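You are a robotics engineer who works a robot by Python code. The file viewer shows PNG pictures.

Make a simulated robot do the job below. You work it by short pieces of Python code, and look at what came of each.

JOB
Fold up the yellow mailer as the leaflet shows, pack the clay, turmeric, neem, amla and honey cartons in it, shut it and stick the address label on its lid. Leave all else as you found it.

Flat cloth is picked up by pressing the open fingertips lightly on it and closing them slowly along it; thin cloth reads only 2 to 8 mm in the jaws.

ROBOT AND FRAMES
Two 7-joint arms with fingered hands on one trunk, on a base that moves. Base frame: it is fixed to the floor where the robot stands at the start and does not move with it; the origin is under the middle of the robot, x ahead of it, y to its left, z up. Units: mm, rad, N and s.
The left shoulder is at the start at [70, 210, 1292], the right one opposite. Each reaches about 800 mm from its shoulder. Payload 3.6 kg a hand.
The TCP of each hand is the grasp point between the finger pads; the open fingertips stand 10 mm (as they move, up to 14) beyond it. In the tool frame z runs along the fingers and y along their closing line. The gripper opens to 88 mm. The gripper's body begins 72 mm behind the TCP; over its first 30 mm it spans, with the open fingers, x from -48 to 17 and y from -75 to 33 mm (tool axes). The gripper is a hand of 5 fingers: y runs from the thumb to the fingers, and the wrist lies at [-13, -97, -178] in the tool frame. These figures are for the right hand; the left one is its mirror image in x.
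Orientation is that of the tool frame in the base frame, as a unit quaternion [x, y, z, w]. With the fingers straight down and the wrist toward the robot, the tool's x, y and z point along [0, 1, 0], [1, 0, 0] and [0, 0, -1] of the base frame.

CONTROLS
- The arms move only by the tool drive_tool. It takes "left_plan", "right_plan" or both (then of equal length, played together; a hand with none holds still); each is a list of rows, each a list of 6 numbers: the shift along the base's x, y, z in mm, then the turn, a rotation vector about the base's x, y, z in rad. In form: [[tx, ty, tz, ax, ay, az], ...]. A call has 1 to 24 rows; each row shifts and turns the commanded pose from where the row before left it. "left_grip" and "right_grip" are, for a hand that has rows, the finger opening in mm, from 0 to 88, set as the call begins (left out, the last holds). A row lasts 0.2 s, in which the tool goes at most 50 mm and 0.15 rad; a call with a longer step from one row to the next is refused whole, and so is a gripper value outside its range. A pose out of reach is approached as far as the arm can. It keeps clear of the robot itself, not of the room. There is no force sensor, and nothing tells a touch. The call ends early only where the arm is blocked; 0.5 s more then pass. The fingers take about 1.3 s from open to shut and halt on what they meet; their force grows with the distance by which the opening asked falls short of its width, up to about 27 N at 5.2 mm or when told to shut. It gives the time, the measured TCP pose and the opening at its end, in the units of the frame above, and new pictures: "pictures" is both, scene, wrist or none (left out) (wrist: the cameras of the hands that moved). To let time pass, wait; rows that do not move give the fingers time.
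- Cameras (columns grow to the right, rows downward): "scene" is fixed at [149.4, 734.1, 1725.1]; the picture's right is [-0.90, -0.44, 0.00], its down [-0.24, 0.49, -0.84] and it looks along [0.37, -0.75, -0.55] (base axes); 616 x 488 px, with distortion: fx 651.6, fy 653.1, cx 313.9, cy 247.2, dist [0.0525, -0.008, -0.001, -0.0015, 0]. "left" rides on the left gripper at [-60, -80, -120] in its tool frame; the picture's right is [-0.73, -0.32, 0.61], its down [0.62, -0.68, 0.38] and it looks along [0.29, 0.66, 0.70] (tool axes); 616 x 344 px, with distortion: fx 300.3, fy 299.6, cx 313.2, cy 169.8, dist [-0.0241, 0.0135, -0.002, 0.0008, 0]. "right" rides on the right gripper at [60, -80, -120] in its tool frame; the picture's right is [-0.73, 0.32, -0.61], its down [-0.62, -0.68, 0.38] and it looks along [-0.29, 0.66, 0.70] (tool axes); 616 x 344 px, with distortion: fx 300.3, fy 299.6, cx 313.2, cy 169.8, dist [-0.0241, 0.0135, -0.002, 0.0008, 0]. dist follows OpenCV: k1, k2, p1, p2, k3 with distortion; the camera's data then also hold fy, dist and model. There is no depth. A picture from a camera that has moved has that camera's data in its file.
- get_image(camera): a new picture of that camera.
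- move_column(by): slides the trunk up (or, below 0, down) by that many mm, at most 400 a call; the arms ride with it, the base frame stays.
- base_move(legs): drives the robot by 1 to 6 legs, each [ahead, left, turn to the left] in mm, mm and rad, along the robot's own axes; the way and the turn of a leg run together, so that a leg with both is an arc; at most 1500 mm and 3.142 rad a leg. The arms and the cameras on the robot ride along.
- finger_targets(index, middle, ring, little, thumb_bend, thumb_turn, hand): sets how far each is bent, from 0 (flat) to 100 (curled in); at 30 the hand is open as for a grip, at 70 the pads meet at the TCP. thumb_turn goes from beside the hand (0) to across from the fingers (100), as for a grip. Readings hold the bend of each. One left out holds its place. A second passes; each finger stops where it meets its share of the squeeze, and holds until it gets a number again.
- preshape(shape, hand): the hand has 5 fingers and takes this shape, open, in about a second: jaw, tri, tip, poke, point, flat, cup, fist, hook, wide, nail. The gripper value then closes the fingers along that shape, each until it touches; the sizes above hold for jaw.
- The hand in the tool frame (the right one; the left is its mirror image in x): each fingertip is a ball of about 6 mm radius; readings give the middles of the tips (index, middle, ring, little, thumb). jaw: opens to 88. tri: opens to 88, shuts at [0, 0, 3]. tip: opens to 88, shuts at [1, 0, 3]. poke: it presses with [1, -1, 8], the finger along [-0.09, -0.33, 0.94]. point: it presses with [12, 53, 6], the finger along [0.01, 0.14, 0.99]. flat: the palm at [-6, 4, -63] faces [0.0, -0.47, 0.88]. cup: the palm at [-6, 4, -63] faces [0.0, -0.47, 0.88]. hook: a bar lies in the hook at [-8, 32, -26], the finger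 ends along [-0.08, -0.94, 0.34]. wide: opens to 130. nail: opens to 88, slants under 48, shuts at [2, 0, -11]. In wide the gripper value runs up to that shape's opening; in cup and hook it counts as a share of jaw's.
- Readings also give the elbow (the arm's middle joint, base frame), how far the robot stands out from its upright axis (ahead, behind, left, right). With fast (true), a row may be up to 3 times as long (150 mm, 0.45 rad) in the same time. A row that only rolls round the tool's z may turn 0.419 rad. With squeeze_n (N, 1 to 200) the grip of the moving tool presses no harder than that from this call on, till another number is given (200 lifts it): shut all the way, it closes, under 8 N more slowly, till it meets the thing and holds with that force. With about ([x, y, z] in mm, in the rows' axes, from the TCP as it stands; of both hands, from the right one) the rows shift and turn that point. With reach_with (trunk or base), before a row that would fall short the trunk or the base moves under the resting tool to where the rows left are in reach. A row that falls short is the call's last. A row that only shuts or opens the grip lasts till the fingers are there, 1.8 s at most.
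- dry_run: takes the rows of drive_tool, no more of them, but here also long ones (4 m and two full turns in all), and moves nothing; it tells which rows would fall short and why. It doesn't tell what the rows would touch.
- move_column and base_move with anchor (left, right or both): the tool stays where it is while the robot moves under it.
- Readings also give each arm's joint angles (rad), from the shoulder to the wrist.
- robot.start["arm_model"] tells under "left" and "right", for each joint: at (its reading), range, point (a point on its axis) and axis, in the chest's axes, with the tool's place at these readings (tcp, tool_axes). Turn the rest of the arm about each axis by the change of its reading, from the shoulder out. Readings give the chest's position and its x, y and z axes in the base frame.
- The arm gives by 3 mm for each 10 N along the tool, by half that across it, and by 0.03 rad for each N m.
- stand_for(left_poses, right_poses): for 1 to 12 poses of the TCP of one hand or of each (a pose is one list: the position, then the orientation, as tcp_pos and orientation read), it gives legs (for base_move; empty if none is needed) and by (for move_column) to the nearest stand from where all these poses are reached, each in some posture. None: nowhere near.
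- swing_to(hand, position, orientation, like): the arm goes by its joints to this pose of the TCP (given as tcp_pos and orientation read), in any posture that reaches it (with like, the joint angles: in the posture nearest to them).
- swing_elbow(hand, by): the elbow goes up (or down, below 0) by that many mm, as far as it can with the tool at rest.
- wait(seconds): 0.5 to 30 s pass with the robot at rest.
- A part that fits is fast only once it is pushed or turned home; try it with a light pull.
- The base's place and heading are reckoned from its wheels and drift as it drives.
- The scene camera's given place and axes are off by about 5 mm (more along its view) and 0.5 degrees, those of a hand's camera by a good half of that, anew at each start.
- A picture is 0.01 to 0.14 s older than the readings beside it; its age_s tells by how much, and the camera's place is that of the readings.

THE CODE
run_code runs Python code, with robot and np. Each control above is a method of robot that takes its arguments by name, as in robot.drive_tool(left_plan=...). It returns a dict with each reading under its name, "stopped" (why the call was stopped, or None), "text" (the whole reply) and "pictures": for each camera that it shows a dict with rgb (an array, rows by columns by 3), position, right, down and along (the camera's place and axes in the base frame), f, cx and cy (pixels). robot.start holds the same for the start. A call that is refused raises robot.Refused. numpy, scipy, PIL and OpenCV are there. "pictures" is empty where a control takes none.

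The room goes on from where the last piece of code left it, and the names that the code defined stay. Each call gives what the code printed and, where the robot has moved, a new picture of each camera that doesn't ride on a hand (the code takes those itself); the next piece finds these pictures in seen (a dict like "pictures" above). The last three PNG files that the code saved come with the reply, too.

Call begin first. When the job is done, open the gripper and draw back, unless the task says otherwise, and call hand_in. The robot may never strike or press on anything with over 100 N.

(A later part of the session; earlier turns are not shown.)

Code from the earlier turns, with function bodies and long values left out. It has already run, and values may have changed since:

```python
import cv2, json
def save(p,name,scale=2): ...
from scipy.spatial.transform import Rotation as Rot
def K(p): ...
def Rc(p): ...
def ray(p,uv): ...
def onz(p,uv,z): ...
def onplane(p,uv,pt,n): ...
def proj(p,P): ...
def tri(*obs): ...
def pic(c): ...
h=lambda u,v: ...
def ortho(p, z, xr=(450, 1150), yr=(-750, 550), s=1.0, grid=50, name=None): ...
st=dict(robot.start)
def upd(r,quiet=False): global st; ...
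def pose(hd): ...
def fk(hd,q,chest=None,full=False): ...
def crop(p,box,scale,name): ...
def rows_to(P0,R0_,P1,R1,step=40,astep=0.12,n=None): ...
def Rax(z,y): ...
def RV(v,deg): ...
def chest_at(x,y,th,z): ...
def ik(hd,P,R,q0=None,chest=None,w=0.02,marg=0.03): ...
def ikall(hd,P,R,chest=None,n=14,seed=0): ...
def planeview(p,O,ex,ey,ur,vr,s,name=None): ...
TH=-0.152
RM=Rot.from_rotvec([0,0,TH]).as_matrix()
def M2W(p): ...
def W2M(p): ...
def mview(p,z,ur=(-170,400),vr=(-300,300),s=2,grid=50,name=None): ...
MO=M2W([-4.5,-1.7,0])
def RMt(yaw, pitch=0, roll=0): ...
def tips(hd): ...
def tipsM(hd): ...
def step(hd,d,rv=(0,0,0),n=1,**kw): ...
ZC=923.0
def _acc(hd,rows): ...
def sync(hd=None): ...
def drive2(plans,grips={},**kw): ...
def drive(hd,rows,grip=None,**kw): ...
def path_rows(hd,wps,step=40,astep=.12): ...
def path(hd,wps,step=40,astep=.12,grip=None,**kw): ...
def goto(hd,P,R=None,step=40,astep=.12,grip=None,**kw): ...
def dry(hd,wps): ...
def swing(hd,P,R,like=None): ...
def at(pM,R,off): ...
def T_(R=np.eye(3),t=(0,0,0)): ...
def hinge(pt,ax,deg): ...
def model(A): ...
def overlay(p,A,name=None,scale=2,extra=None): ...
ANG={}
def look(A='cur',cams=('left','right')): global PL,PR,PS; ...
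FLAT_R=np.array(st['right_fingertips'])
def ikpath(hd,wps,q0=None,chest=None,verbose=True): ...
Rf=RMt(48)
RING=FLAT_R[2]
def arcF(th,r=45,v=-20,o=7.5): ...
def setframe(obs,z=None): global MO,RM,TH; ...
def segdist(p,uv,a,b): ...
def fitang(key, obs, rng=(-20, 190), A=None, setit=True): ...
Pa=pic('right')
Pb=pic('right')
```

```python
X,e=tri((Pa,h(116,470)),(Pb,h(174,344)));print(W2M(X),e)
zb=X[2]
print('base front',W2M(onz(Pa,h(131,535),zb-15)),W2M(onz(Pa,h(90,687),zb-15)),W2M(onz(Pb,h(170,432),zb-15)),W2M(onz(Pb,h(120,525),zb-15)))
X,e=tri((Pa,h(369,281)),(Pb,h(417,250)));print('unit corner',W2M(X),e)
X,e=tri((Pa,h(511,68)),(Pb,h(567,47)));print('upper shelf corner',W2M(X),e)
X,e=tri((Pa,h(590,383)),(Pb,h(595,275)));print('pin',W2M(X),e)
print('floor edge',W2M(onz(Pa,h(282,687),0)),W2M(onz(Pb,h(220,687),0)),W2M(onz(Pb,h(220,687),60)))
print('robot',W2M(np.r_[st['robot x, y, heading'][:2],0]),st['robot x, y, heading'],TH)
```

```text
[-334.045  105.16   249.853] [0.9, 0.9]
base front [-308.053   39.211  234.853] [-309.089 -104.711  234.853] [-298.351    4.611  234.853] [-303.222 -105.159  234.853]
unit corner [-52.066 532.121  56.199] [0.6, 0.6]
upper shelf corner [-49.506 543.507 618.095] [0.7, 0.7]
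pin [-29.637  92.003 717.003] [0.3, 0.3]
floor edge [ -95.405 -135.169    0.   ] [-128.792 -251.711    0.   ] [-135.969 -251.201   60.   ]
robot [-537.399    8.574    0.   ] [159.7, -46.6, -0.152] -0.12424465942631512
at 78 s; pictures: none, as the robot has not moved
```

```python
def wall_clear(p): return 0.2*(p[0]-463)+0.98*(p[1]+722.6)+15
FLAT_L=FLAT_R*[-1,1,1]
MID=FLAT_R[1]
c0=np.array(st['chest position']);hd0=st['robot x, y, heading'][2]
def chest_rel(a,l,dz): 
    c=c0+Rot.from_rotvec([0,0,hd0]).as_matrix()@[a,l,dz];return chest_at(c[0],c[1],hd0,c[2])
for dz in(0,-80):
    ch=chest_rel(110,0,dz);print('dz',dz)
    wps=[at([195,-200,933],RMt(85,8),MID),at([195,-95,933],RMt(85,8),MID),at([160,-90,1000],RMt(90,5),MID),at([100,-80,1030],RMt(95,0),MID),at([20,-70,1020],RMt(100,0),MID)]
    ikpath('right',wps,[1.2,.8,-1.6,1.2,1.5,-.8,-.3],ch)
    wps=[(M2W([-77,-20,968]),RMt(0,20)),(M2W([-77,-20,1080]),RMt(0,20)),(M2W([-15,-20,932]),RMt(-70)),at([-85,-80,940],RMt(-45,0),FLAT_L[2])]
    ikpath('left',wps,None,ch)
```

```text
dz 0
[ 1.16  0.4  -1.53  0.19  2.4  -1.37 -1.97] err 8.6 0.043 elbowM [ -89. -305. 1182.] wristM [ 165. -400. 1073.]
[ 1.17  0.4  -1.57  0.53  2.37 -1.15 -1.73] err 0.0 0.0 elbowM [ -89. -304. 1182.] wristM [ 181. -301. 1067.]
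[ 1.32  0.63 -1.64  1.03  2.28 -1.1  -1.48] err 0.0 0.0 elbowM [-105. -369. 1230.] wristM [ 164. -289. 1145.]
[ 1.44  0.78 -1.71  1.42  2.15 -1.06 -1.28] err 0.0 0.0 elbowM [-127. -407. 1262.] wristM [ 120. -265. 1192.]
[ 1.43  0.92 -1.75  1.74  2.06 -0.97 -1.2 ] err 0.0 0.0 elbowM [-157. -437. 1264.] wristM [  56. -253. 1182.]
[ 1.95 -0.37 -2.48  2.24  0.76 -1.38  2.93] err 12.2 0.125 elbowM [ -81.   80. 1379.] wristM [-200.   -0. 1124.]
[ 2.35 -0.37 -2.21  2.43  1.03 -1.38  2.92] err 0.0 0.0 elbowM [-139.   78. 1479.] wristM [-229.   -7. 1214.]
[ 1.81  0.19 -2.54  1.94  0.07 -0.29  1.8 ] err 0.0 0.0 elbowM [ -43.  249. 1346.] wristM [ -36.   75. 1110.]
[ 1.56 -0.01 -2.42  2.31  0.24 -1.23  2.08] err 0.0 0.0 elbowM [ -40.  185. 1271.] wristM [-223.   36. 1098.]
dz -80
[ 1.29  0.57 -1.54  0.52  2.36 -1.38 -1.75] err 0.1 0.001 elbowM [ -98. -354. 1143.] wristM [ 180. -406. 1067.]
[ 1.3   0.57 -1.58  0.88  2.31 -1.12 -1.49] err 0.0 0.0 elbowM [ -97. -354. 1144.] wristM [ 181. -301. 1067.]
[ 1.45  0.7  -1.61  1.16  2.25 -1.17 -1.33] err 0.0 0.0 elbowM [-110. -386. 1187.] wristM [ 164. -289. 1145.]
[ 1.57  0.81 -1.64  1.48  2.16 -1.19 -1.16] err 0.0 0.0 elbowM [-131. -414. 1214.] wristM [ 120. -265. 1192.]
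[ 1.56  0.96 -1.67  1.8   2.11 -1.11 -1.09] err 0.0 0.0 elbowM [-163. -444. 1213.] wristM [  56. -253. 1182.]
[ 2.24 -0.37 -2.29  2.39  0.95 -1.38  2.93] err 4.7 0.043 elbowM [-119.   78. 1373.] wristM [-219.   -5. 1111.]
[ 2.5  -0.11 -2.01  2.47  1.2  -1.37  2.65] err 0.0 0.0 elbowM [-156.  149. 1450.] wristM [-229.   -7. 1214.]
[ 2.07  0.19 -2.53  2.07  0.23 -0.2   1.78] err 0.0 0.0 elbowM [ -66.  251. 1342.] wristM [ -36.   75. 1110.]
[ 1.92 -0.08 -2.31  2.48  0.45 -1.14  2.23] err 1.0 0.003 elbowM [ -54.  161. 1301.] wristM [-222.   35. 1098.]
at 78 s; pictures: none, as the robot has not moved
```

```python
ch=chest_rel(100,0,-40)
for v in(0,30):
  wps=[(M2W([-77,v,976]),RMt(0,20,-28)),(M2W([-77,v,1080]),RMt(0,20,-28)),at([-85,-70,940],RMt(-60,0),FLAT_L[2])]
  ikpath('left',wps,None,ch)
print('mirror')
ch=chest_rel(100,110,-50)
wps=[at([175,200,938],RMt(-85,8),FLAT_L[1]),at([175,95,938],RMt(-85,8),FLAT_L[1]),at([160,90,1000],RMt(-90,5),FLAT_L[1]),at([100,80,1030],RMt(-95,0),FLAT_L[1]),at([20,70,1020],RMt(-100,0),FLAT_L[1])]
ikpath('left',wps,[1.2,.8,-1.6,1.2,1.5,-.8,-.3],ch)
wps=[(M2W([-77,20,976]),RMt(0,20,20)),(M2W([-77,20,1080]),RMt(0,20,20)),(M2W([-15,20,932]),RMt(70)),at([-85,70,940],RMt(45,0),FLAT_R[2])]
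ikpath('right',wps,None,ch);
```

```text
[ 0.09  0.47 -1.06  2.47 -0.5  -1.38  1.42] err 0.0 0.0 elbowM [-311.  330.  973.] wristM [-229.   74. 1088.]
[-0.26 -0.37 -0.79  2.48 -0.74 -1.38  0.51] err 37.5 0.108 elbowM [-411.   86.  982.] wristM [-212.   25. 1187.]
[ 0.36  0.54 -1.13  2.41  0.38 -1.38  0.36] err 0.0 0.0 elbowM [-243.  348. 1001.] wristM [-188.   78. 1098.]
[ 0.22  0.64 -1.17  2.48 -0.47 -1.38  1.61] err 10.1 0.016 elbowM [-281.  375. 1002.] wristM [-226.   98. 1079.]
[-0.25 -0.37 -0.72  2.48 -0.72 -1.38  0.48] err 54.6 0.153 elbowM [-405.   87.  980.] wristM [-200.   35. 1183.]
[ 0.36  0.54 -1.13  2.41  0.38 -1.38  0.36] err 0.0 0.0 elbowM [-243.  348. 1001.] wristM [-188.   78. 1098.]
mirror
[ 1.07  0.66 -1.22  1.05  1.99 -1.13 -1.35] err 0.0 0.0 elbowM [-115.  485. 1131.] wristM [ 161.  406. 1072.]
[ 1.1   0.49 -1.29  1.09  1.9  -1.   -1.16] err 0.0 0.0 elbowM [ -92.  439. 1125.] wristM [ 161.  301. 1072.]
[ 1.23  0.52 -1.3   1.2   1.89 -1.13 -1.06] err 0.0 0.0 elbowM [ -82.  447. 1160.] wristM [ 164.  289. 1145.]
[ 1.3   0.61 -1.34  1.49  1.82 -1.18 -0.86] err 0.0 0.0 elbowM [ -88.  471. 1182.] wristM [ 120.  265. 1192.]
[ 1.26  0.71 -1.37  1.79  1.77 -1.12 -0.75] err 0.0 0.0 elbowM [-106.  497. 1175.] wristM [  56.  253. 1182.]
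[ 0.72  0.89 -1.61  2.48  2.76  1.38 -1.26] err 38.0 0.047 elbowM [-229. -319. 1085.] wristM [-211.  -28. 1062.]
[-0.19 -0.37 -0.58  2.48  2.46  1.38 -2.86] err 82.9 0.213 elbowM [-389.   32.  967.] wristM [-178.   52. 1169.]
[ 1.27  0.91 -1.69  2.07  1.28 -0.71 -0.07] err 0.2 0.0 elbowM [-170. -325. 1182.] wristM [ -36.  -76. 1110.]
[ 0.74  0.96 -1.49  2.48  0.45 -1.07  0.77] err 29.3 0.084 elbowM [-233. -332. 1100.] wristM [-185.  -44. 1081.]
at 78 s; pictures: none, as the robot has not moved
```

```python
def chest_rel(a,l,dz,dth=0):
    c0=np.array(st['chest position']);hd0=st['robot x, y, heading'][2]
    c=c0+Rot.from_rotvec([0,0,hd0]).as_matrix()@[a,l,dz];return chest_at(c[0],c[1],hd0+dth,c[2])
QN=[1.2,.8,-1.6,1.6,1.2,-.8,.3]
ch=chest_rel(50,0,-50,0.33)
wps=[at([190,-195,936],RMt(85,8),MID),at([190,-95,933],RMt(85,8),MID),at([160,-90,1000],RMt(90,5),MID),at([100,-80,1030],RMt(95,0),MID),at([20,-70,1020],RMt(100,0),MID)]
ikpath('right',wps,[1.2,.8,-1.6,1.2,1.5,-.8,-.3],ch)
wps=[(M2W([-77,25,974]),RMt(0,20)),(M2W([-77,25,1080]),RMt(0,20)),(M2W([-15,-20,932]),RMt(-70)),at([-85,-70,940],RMt(-50,0),FLAT_L[2])]
ikpath('left',wps,QN,ch);
```

```text
[ 1.26  0.85 -1.91  0.38  2.83 -1.38 -1.95] err 1.5 0.01 elbowM [ -89. -312. 1170.] wristM [ 172. -400. 1071.]
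[ 1.36  0.89 -1.95  0.81  2.76 -1.06 -1.75] err 0.0 0.0 elbowM [ -88. -321. 1193.] wristM [ 176. -301. 1067.]
[ 1.61  1.03 -2.02  1.11  2.58 -1.08 -1.57] err 0.0 0.0 elbowM [-105. -355. 1242.] wristM [ 164. -289. 1145.]
[ 1.8   1.17 -2.07  1.46  2.35 -1.07 -1.36] err 0.0 0.0 elbowM [-135. -389. 1266.] wristM [ 120. -265. 1192.]
[ 1.84  1.33 -2.09  1.78  2.22 -1.02 -1.27] err 0.0 0.0 elbowM [-171. -421. 1259.] wristM [  56. -253. 1182.]
[ 1.91 -0.23 -2.28  2.12  0.56 -1.38  2.47] err 0.0 0.0 elbowM [-180.  226. 1327.] wristM [-229.   38. 1108.]
[ 2.15 -0.08 -2.04  2.23  0.8  -1.33  2.29] err 0.0 0.0 elbowM [-214.  261. 1402.] wristM [-229.   38. 1214.]
[ 1.9  -0.26 -2.49  1.45  0.24  0.2   1.77] err 0.0 0.0 elbowM [-178.  223. 1319.] wristM [ -36.   75. 1110.]
[ 1.94 -0.23 -2.37  2.1   0.33 -0.61  2.  ] err 0.0 0.0 elbowM [-182.  229. 1333.] wristM [-212.   57. 1098.]
at 78 s; pictures: none, as the robot has not moved
```

```python
goto('right',M2W([-80,-260,1120]),RMt(40))
goto('left',M2W([-40,130,1130]),RMt(-30),grip=70)
upd(robot.base_move(legs=[[50,0,0],[0,0,0.33]]));sync()
upd(robot.move_column(by=-50));sync()
print(st['robot x, y, heading'],st['chest position'],W2M(pose('left')[0]),W2M(pose('right')[0]))
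goto('right',M2W([-10,-220,1130]),RMt(15))
goto('left',M2W([-10,190,1150]),RMt(-10,10))
print(st['left_joint angles'],st['right_joint angles'],wall_clear(st['right_elbow']))
look()
```

```text
[213.1, -53.7, 0.184] [218.8, -56.0, 1239.1] [ -55.903  283.059 1080.7  ] [  31.325  -99.883 1070.9  ]
[2.021, 0.672, -1.843, 2.1, 1.126, -0.962, 1.173] [2.009, 1.759, -1.681, 2.398, 1.34, -1.349, 0.702] 155.612
at 89 s; pictures: scene, left.png, right.png
```

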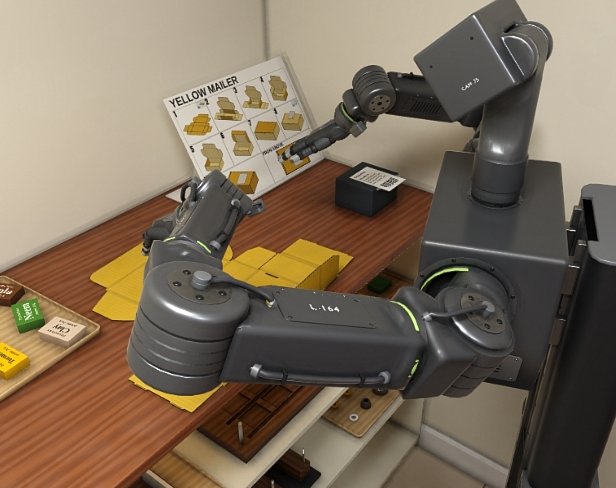

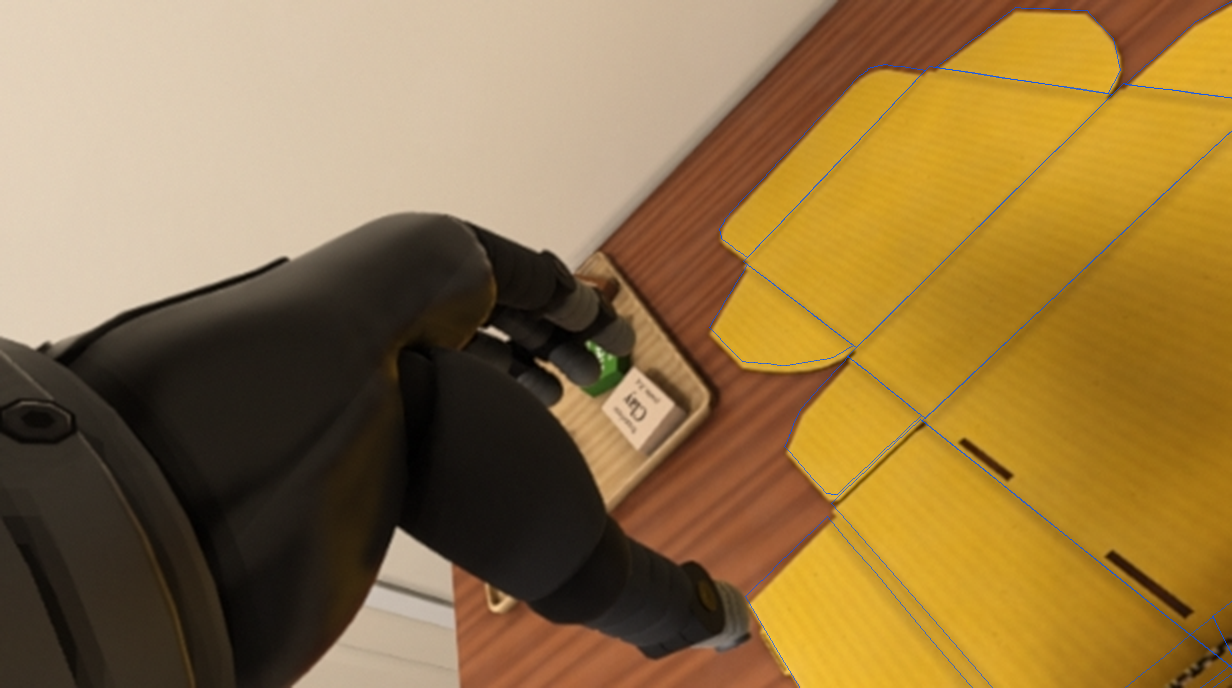

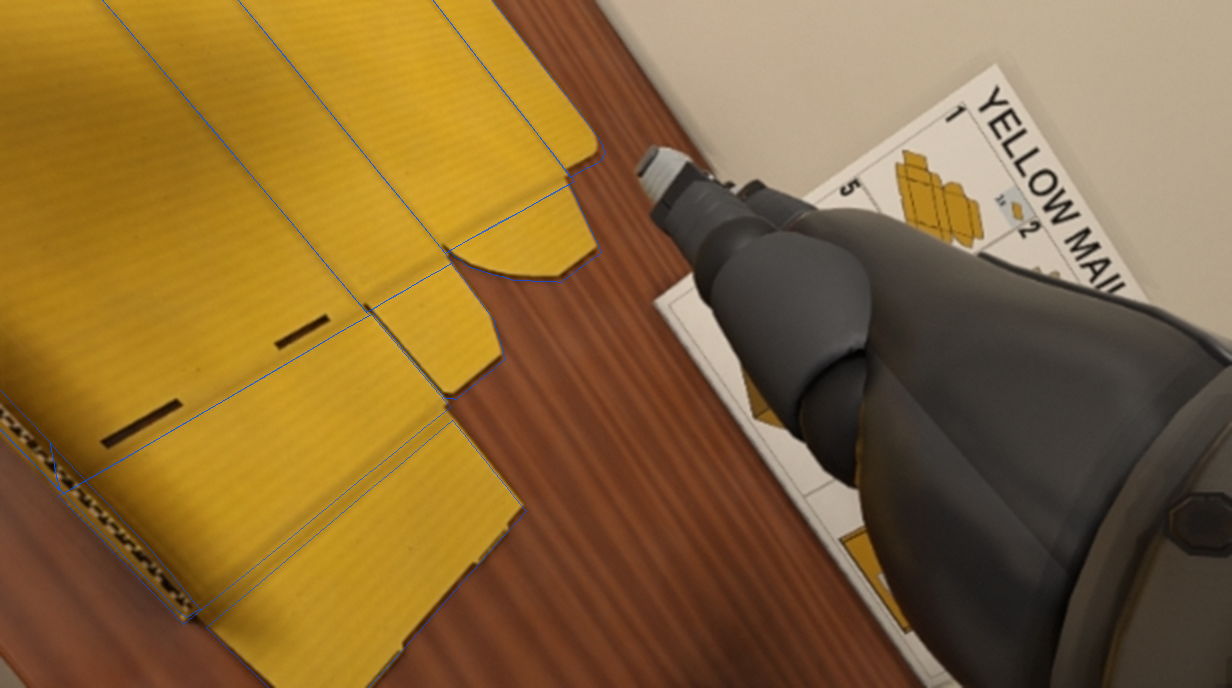

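```python
SLOTS=[(41,111.5),(-41,111.5),(41,-111.5),(-41,-111.5)]
def findslots(p,rad=22,z=None):
    z=ZC+0.5 if z is None else z;out=[]
    for (u,v) in SLOTS:
        uv=proj(p,M2W([u,v,z]))[0]
        if not(5<uv[0]<611 and 5<uv[1]<339):continue
        im=np.array(planeview(p,M2W([u,v,z]),RM[:,0],RM[:,1],(-rad-16,rad+16),(-rad,rad),3)).astype(float)
        g=im[...,0];thr=0.62*np.median(g)
        n,lab,stt,cen=cv2.connectedComponentsWithStats((g<thr).astype(np.uint8))
        for k in range(1,n):
            ys,xs=np.nonzero(lab==k)
            if len(xs)<200:continue
            ev=np.linalg.eigvalsh(np.cov(xs,ys));L=np.sqrt(12*ev[1])/3;Wd=np.sqrt(12*ev[0])/3
            if 28<L<35 and 2<Wd<7: out.append((M2W([u-rad-16+cen[k][0]/3,v+rad-cen[k][1]/3,z])[:2],(u,v)))
    return out
def fitframe(pairs):
    global MO,RM,TH
    if len(pairs)<2: print('too few',[(W2M(np.r_[w,0])[:2].round(1),m) for w,m in pairs]);return
    W=np.array([w for w,m in pairs]);Mm=np.array([m for w,m in pairs],float)
    a=Mm-Mm.mean(0);b=W-W.mean(0);th=np.arctan2((a[:,0]*b[:,1]-a[:,1]*b[:,0]).sum(),(a*b).sum())
    R=Rot.from_rotvec([0,0,th]).as_matrix();o=np.r_[W.mean(0)-R[:2,:2]@Mm.mean(0),0]
    print(len(pairs),'pts shift (old M)',W2M(o).round(1),'turn deg',round(np.degrees(th-TH),2),'res',np.linalg.norm(Mm@R[:2,:2].T+o[:2]-W,axis=1).round(1))
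    MO,RM,TH=o,R,th
def autoframe(*ps,rad=22): fitframe(sum([findslots(p,rad) for p in ps],[]))
autoframe(PL,PR)
Rp=RMt(0,20)
wps=[(M2W([-85,30,1040]),Rp),(M2W([-77,30,1010]),Rp),(M2W([-77,30,976]),Rp)]
if dry('left',wps+[(M2W([-72,30,1080]),Rp)]): path('left',wps[:2],grip=45)
print(st['left_joint angles'])
look()
```

```text
4 pts shift (old M) [-1.8  2.2  0. ] turn deg 0.77 res [1.2 0.8 0.9 1. ]
every row is in reach
[1.981, -0.141, -2.169, 2.208, 0.63, -1.412, 2.384]
at 91 s; pictures: scene, left.png, right.png
```

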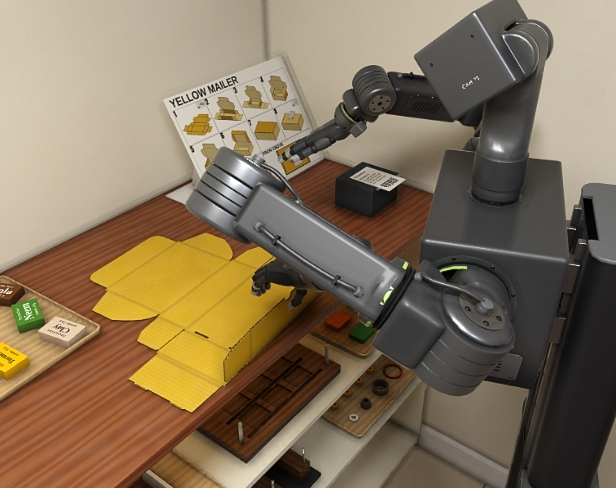

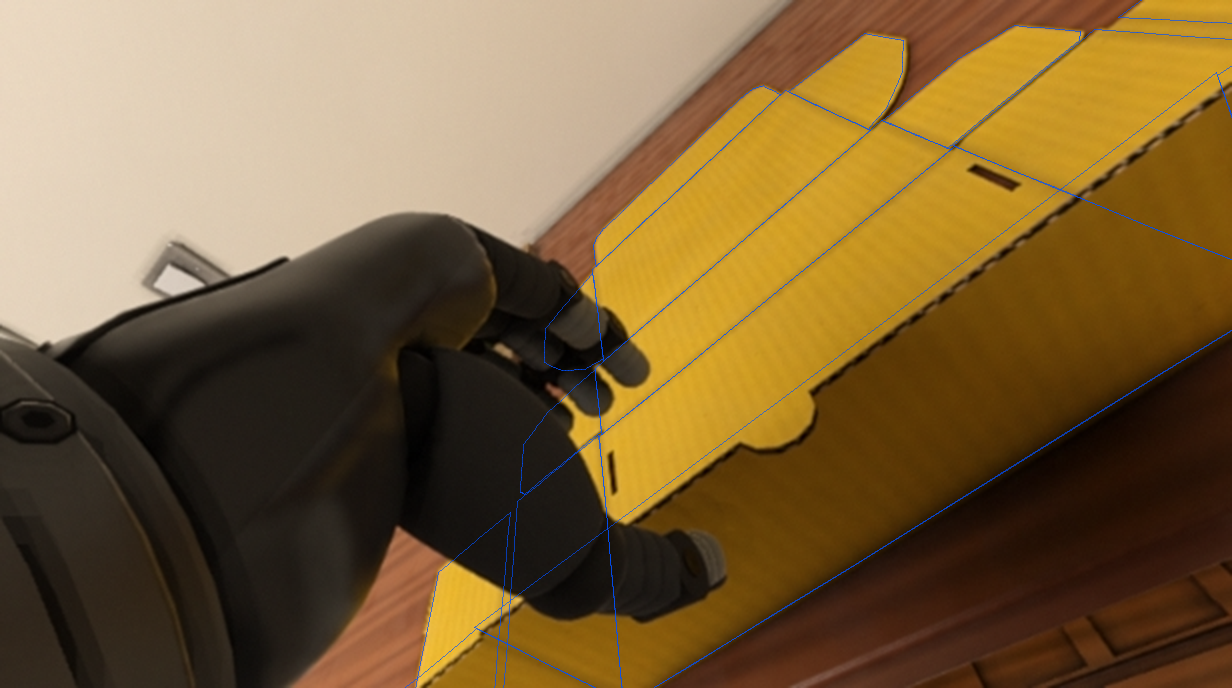

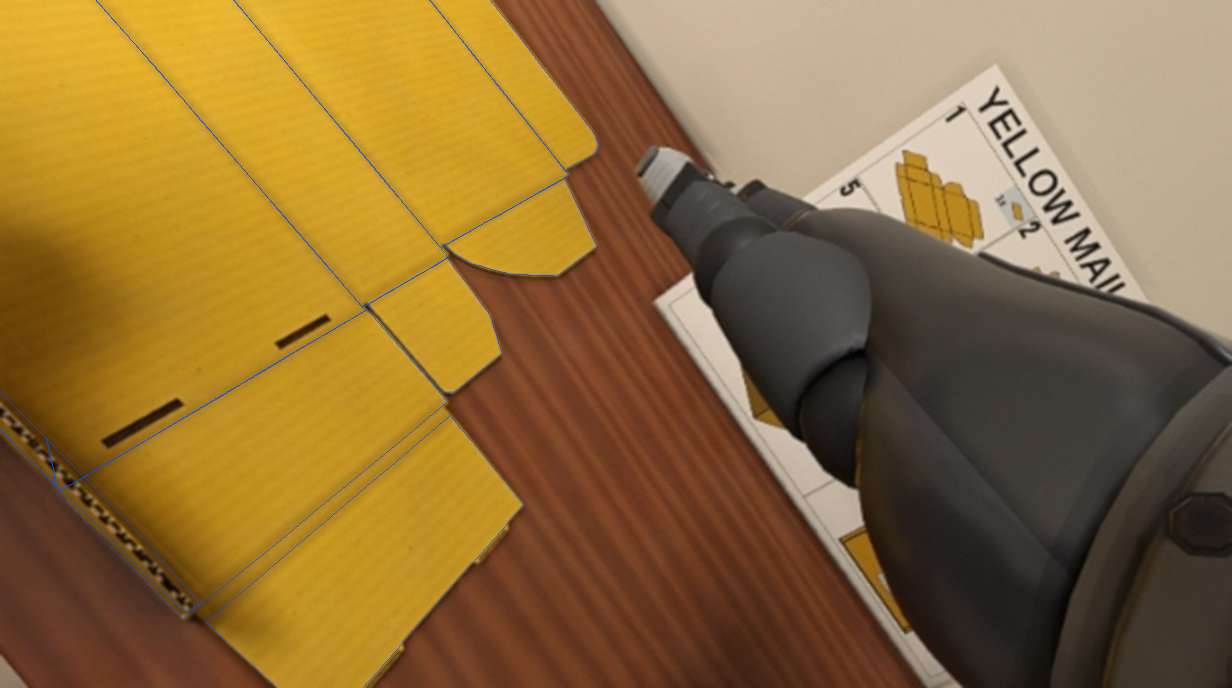

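```python
ANG['F']=89
Rr=RMt(85,6)
wps=[at([150,-200,1040],RMt(60,5),MID),at([188,-195,950],Rr,MID)]
if dry('right',wps): path('right',wps)
print(st['right_joint angles'],wall_clear(st['right_elbow']))
path('left',[(M2W([-78,16,1005]),Rp),(M2W([-78,16,976]),Rp)],step=15)
step('left',[0,0,0],grip=0,squeeze_n=20)
print(st['left_grip_width'],st['left_fingertips'])
look()
```

```text
every row is in reach
[1.321, 0.962, -1.78, 0.595, 2.627, -1.33, -1.831] 303.49600000000004
0.0 [[-3.5, 0.1, 2.3], [9.0, 1.1, 1.1], [22.6, 1.4, 0.7], [35.7, 1.0, -9.3], [-0.3, -9.3, 2.4]]
at 97 s; pictures: scene, left.png, right.png
```

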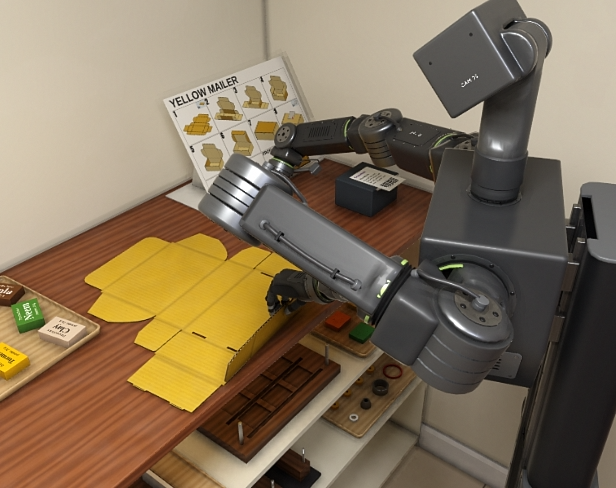

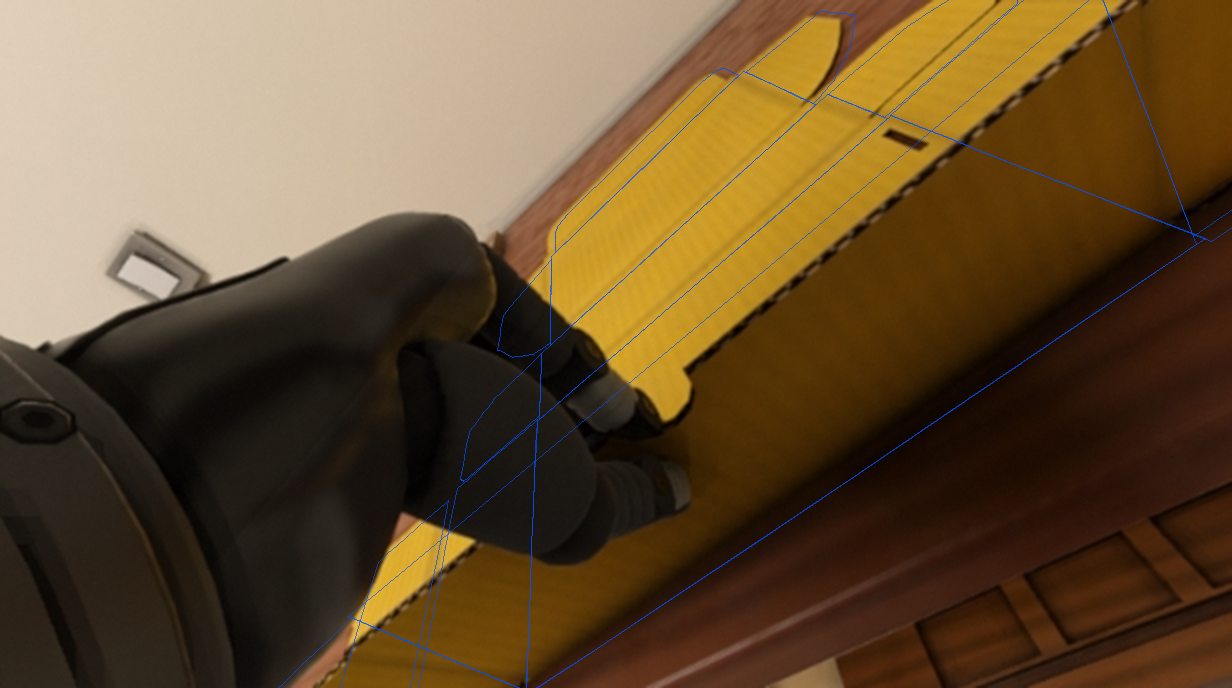

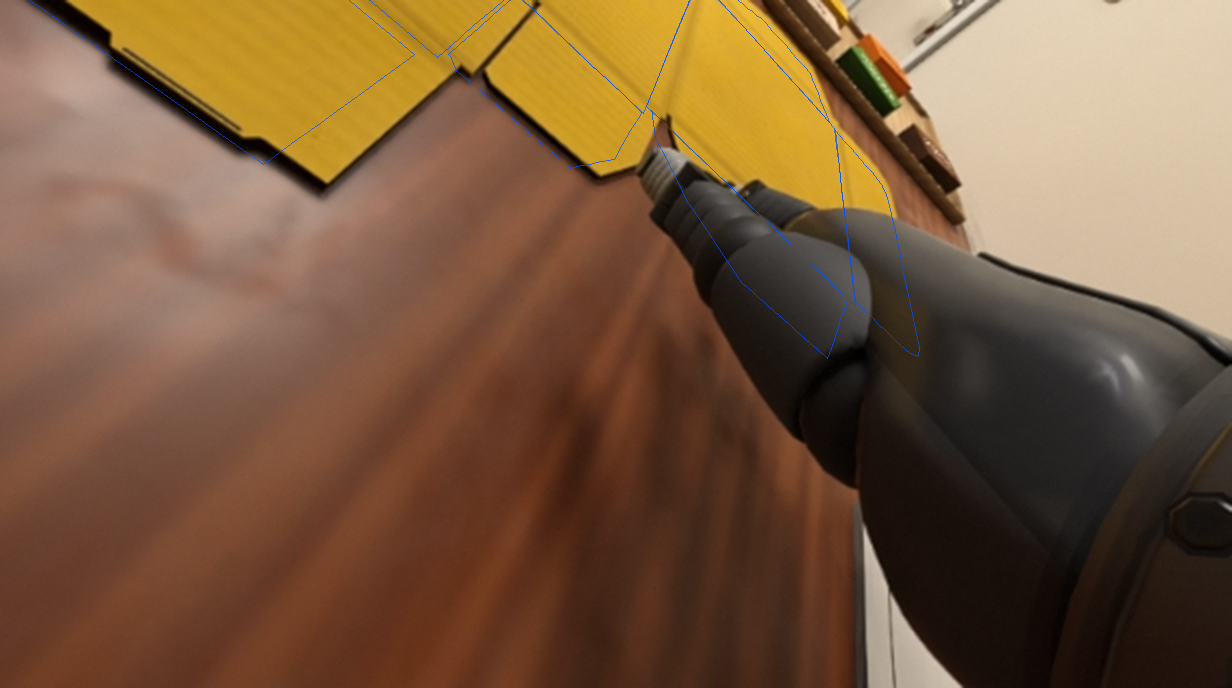

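```python
path('left',[(M2W([-78,16,1020]),Rp),(M2W([-76,16,1066]),Rp)],step=10)
print(st['left_grip_width'],st['left_fingertips'],st['left_joint angles'])
look(None)
```

```text
0.0 [[-4.5, 1.8, 2.8], [7.8, 2.0, 0.6], [21.7, 0.7, 0.9], [35.0, 1.1, -10.3], [-0.7, -9.5, 2.1]] [2.066, -0.084, -2.011, 2.224, 0.77, -1.417, 2.264]
at 99 s; pictures: scene, left.png, right.png
```

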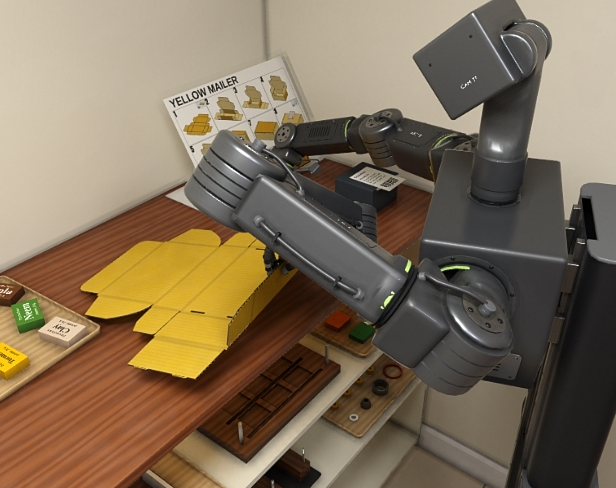

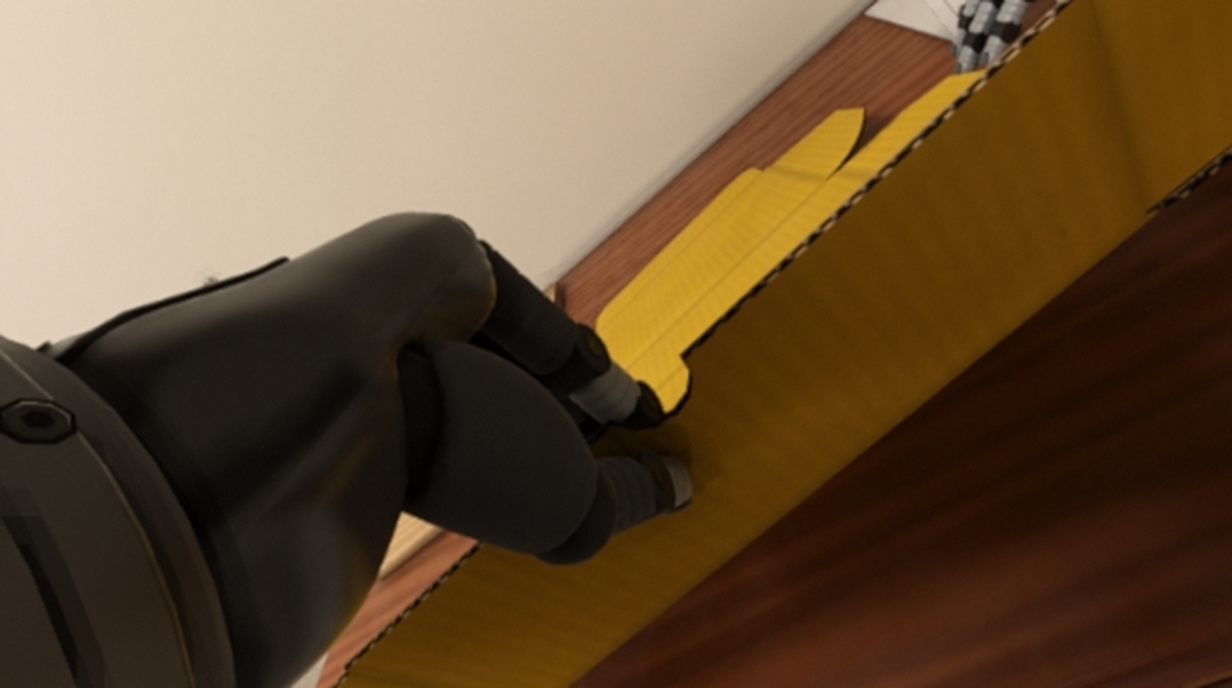

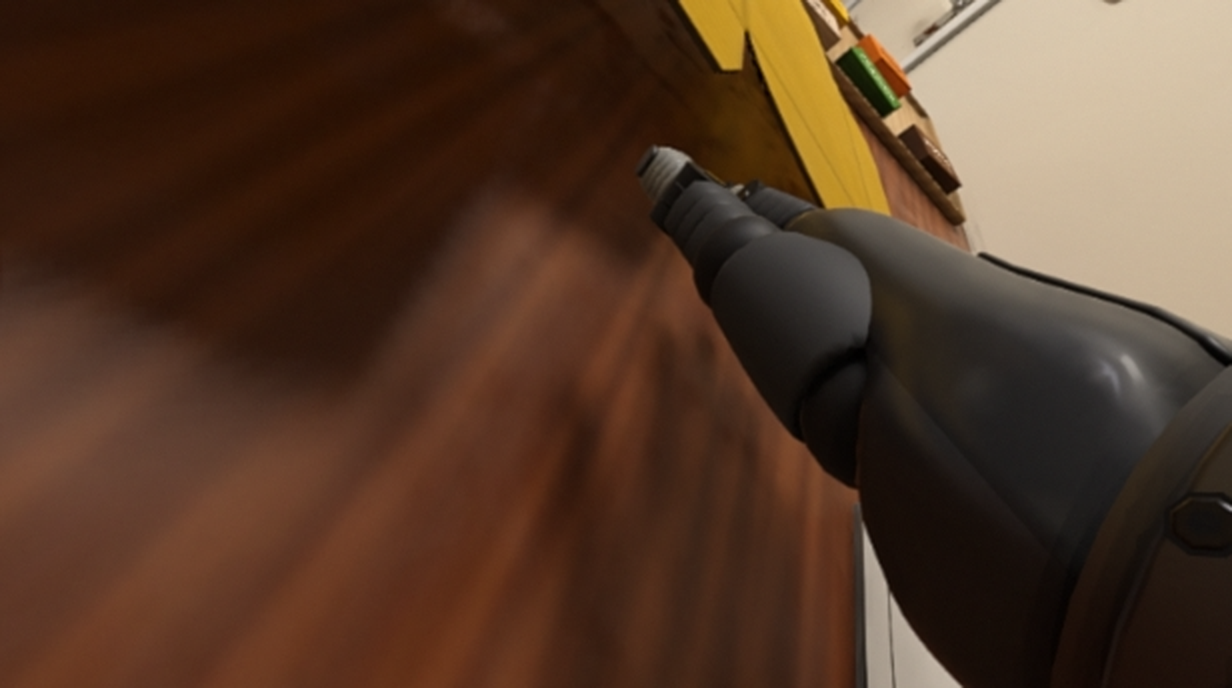

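```python
PS=pic('scene')
def triM(*obs):
    X,e=tri(*[(p,h(*uv)) for p,uv in obs]);print((W2M(X)-[0,0,ZC]).round(1),e);return W2M(X)
triM((PL,(830,178)),(PR,(747,32)))
triM((PL,(950,73)),(PR,(741,69)))
triM((PL,(864,108)),(PS,(425,461)))
triM((PL,(837,110)),(PS,(386,459)))
crop(PS,(70,210,300,390),5,'a.png')
```

```text
[159.7 -89.5  46.2] [0.8, 0.8]
[ 149.8 -169.8   54.7] [3.0, 3.0]
[ 224.1 -142.8   36.3] [0.4, 0.4]
[ 279.5 -139.1   23.8] [0.6, 0.6]
at 99 s; pictures: a.png
```

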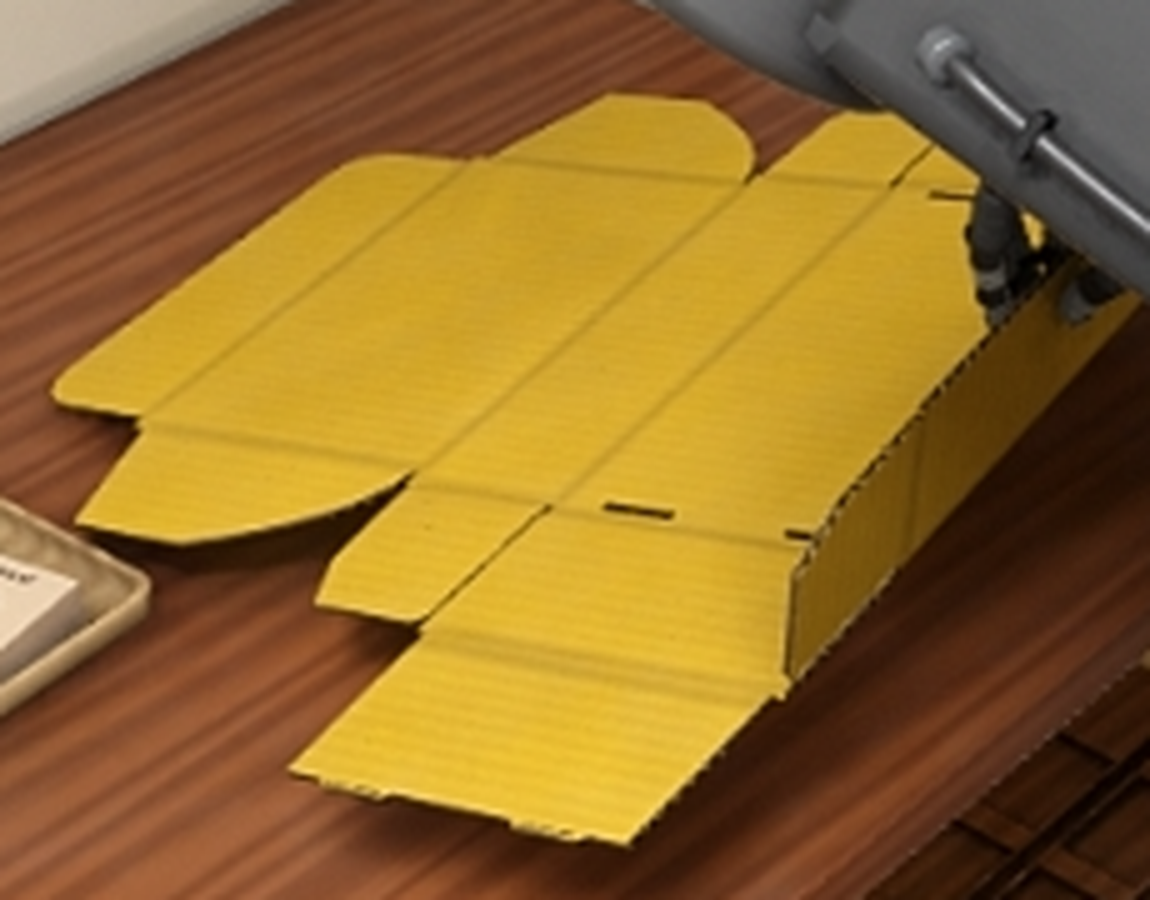

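```python
Rp2=RV([0,0,1],-5)@Rp
path('left',[(M2W([-78,16,1066]),Rp2)],astep=0.02)
look(None,cams=('left','right','scene'))
crop(PS,(70,210,300,390),5,'scene.png')
print(st['left_joint angles'])
```

```text
[2.025, -0.026, -2.002, 2.253, 0.689, -1.389, 2.183]
at 101 s; pictures: scene, left.png, right.png, scene.png
```

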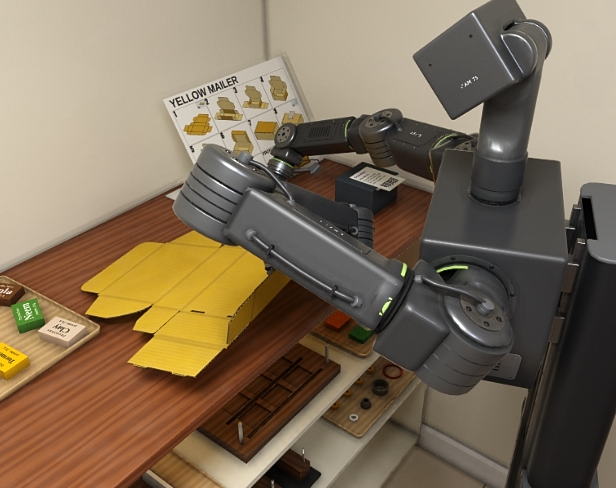

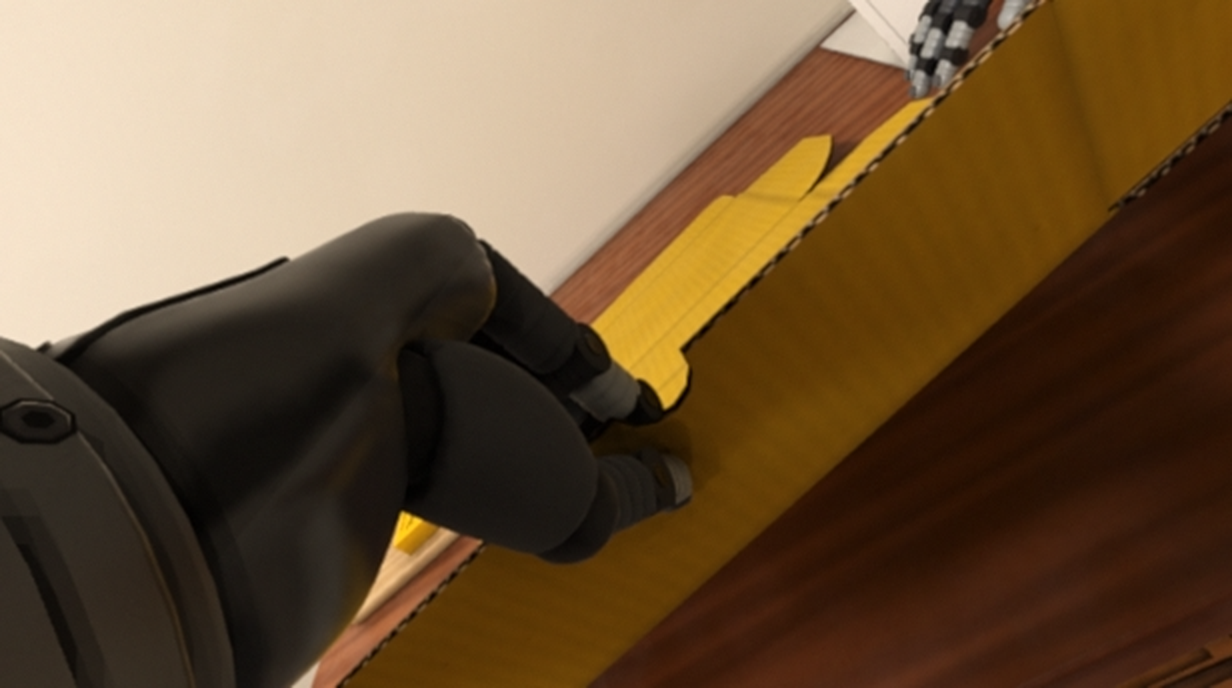

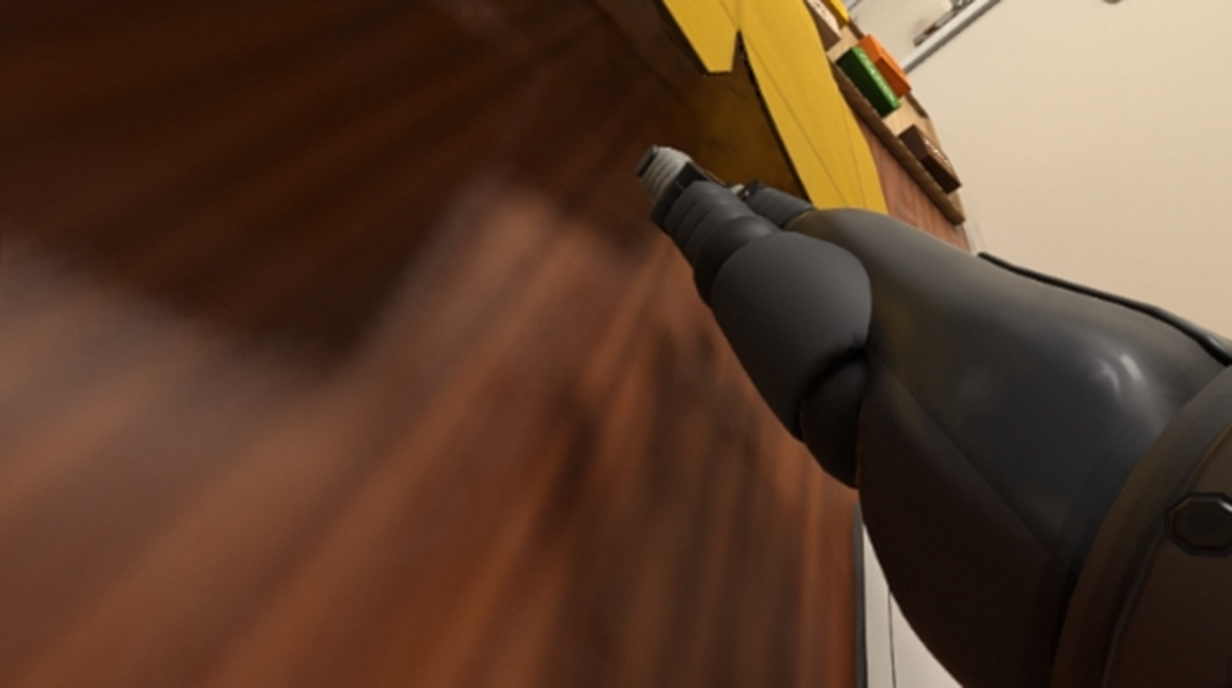

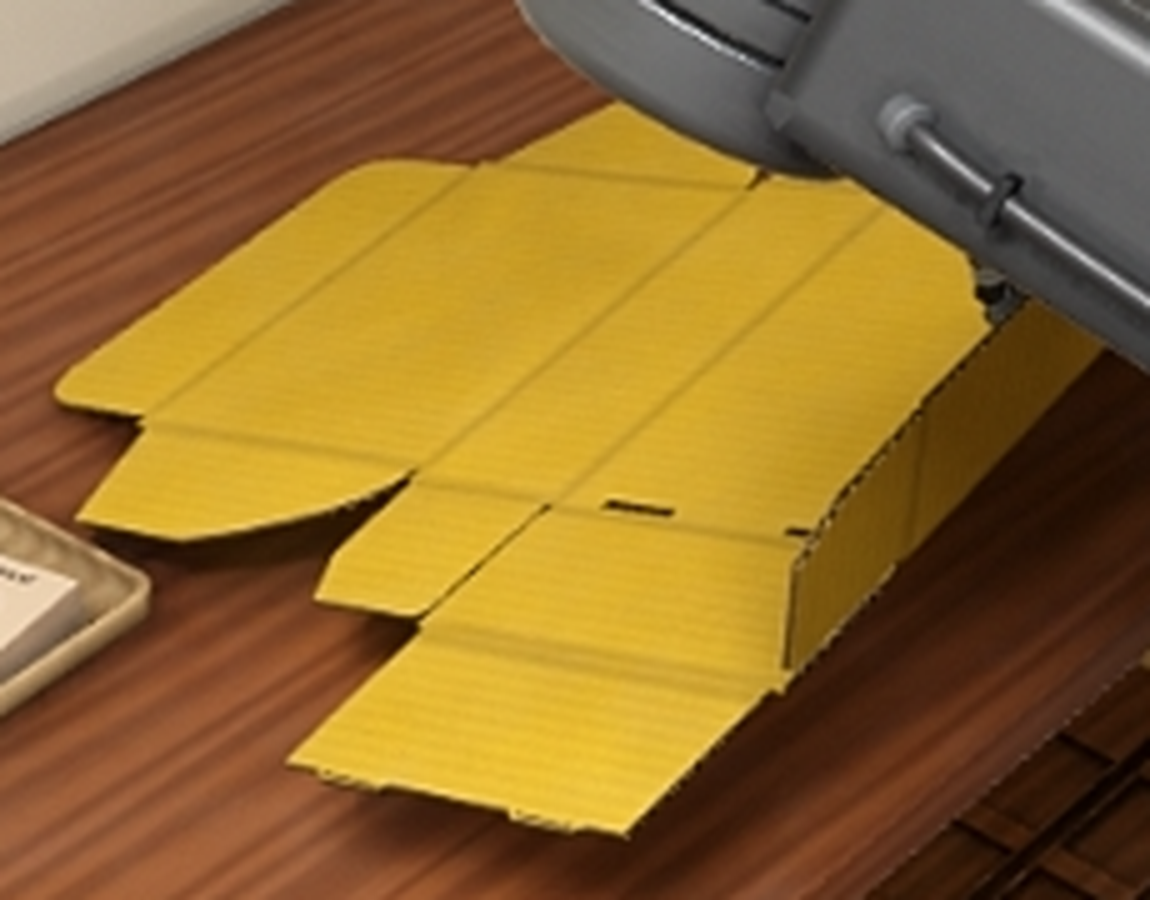

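```python
path('right',[at([195,-185,935],Rr,MID),at([195,-75,935],Rr,MID)],step=15)
print(tipsM('right')-[0,0,ZC])
look(None,cams=('left','right'))
```

```text
[[ 179.139  -81.994   16.731]
 [ 198.088  -75.343   12.202]
 [ 215.002  -85.041   14.973]
 [ 232.199 -105.357   24.258]
 [ 150.767 -115.88    31.79 ]]
at 103 s; pictures: scene, left.png, right.png
```

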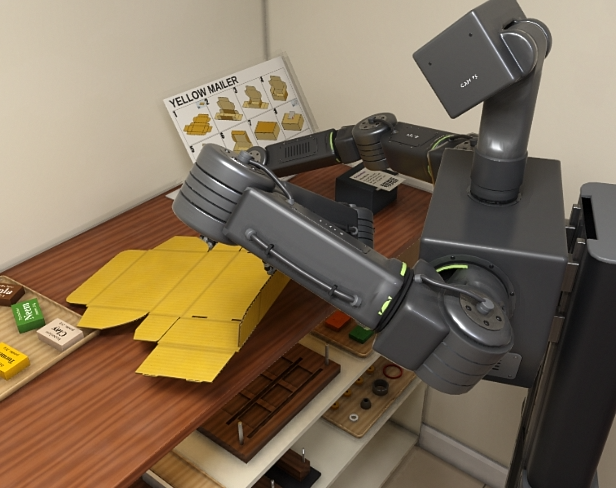

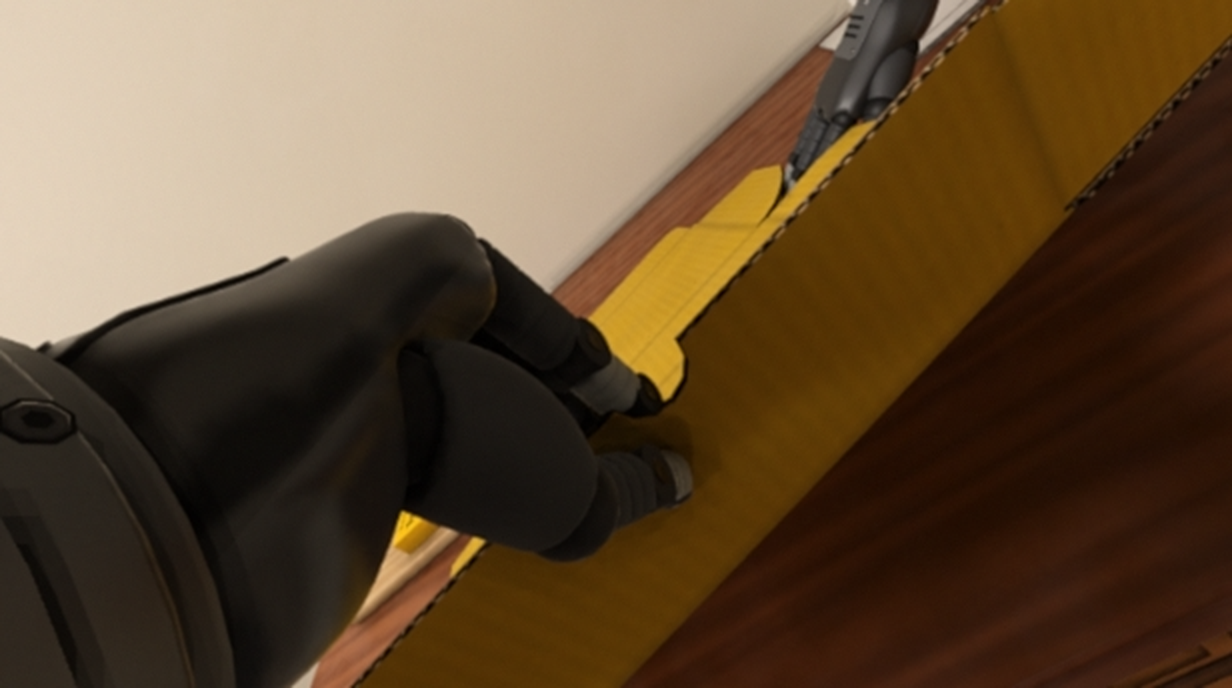

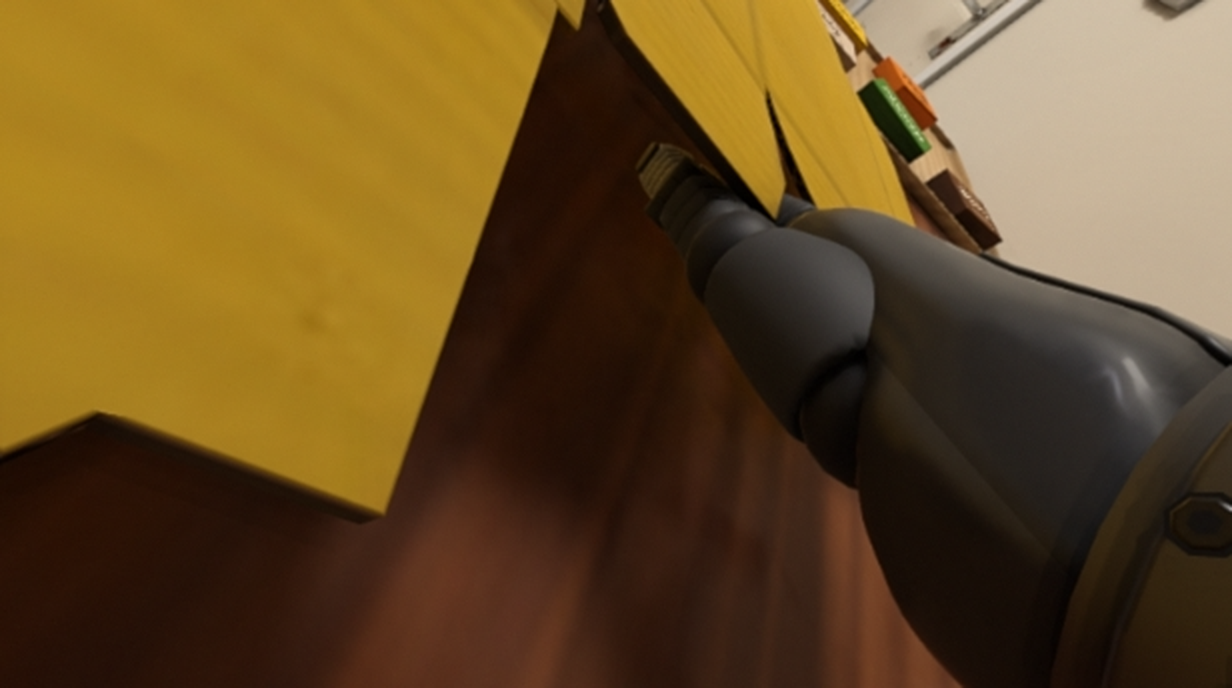

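```python
PS=pic('scene')
crop(PS,(0,200,300,400),4,'a.png')
triM((PL,(760,225)),(PR,(766,91)))
```

```text
[165.4 -60.6  46. ] [0.9, 0.9]
at 103 s; pictures: a.png
```

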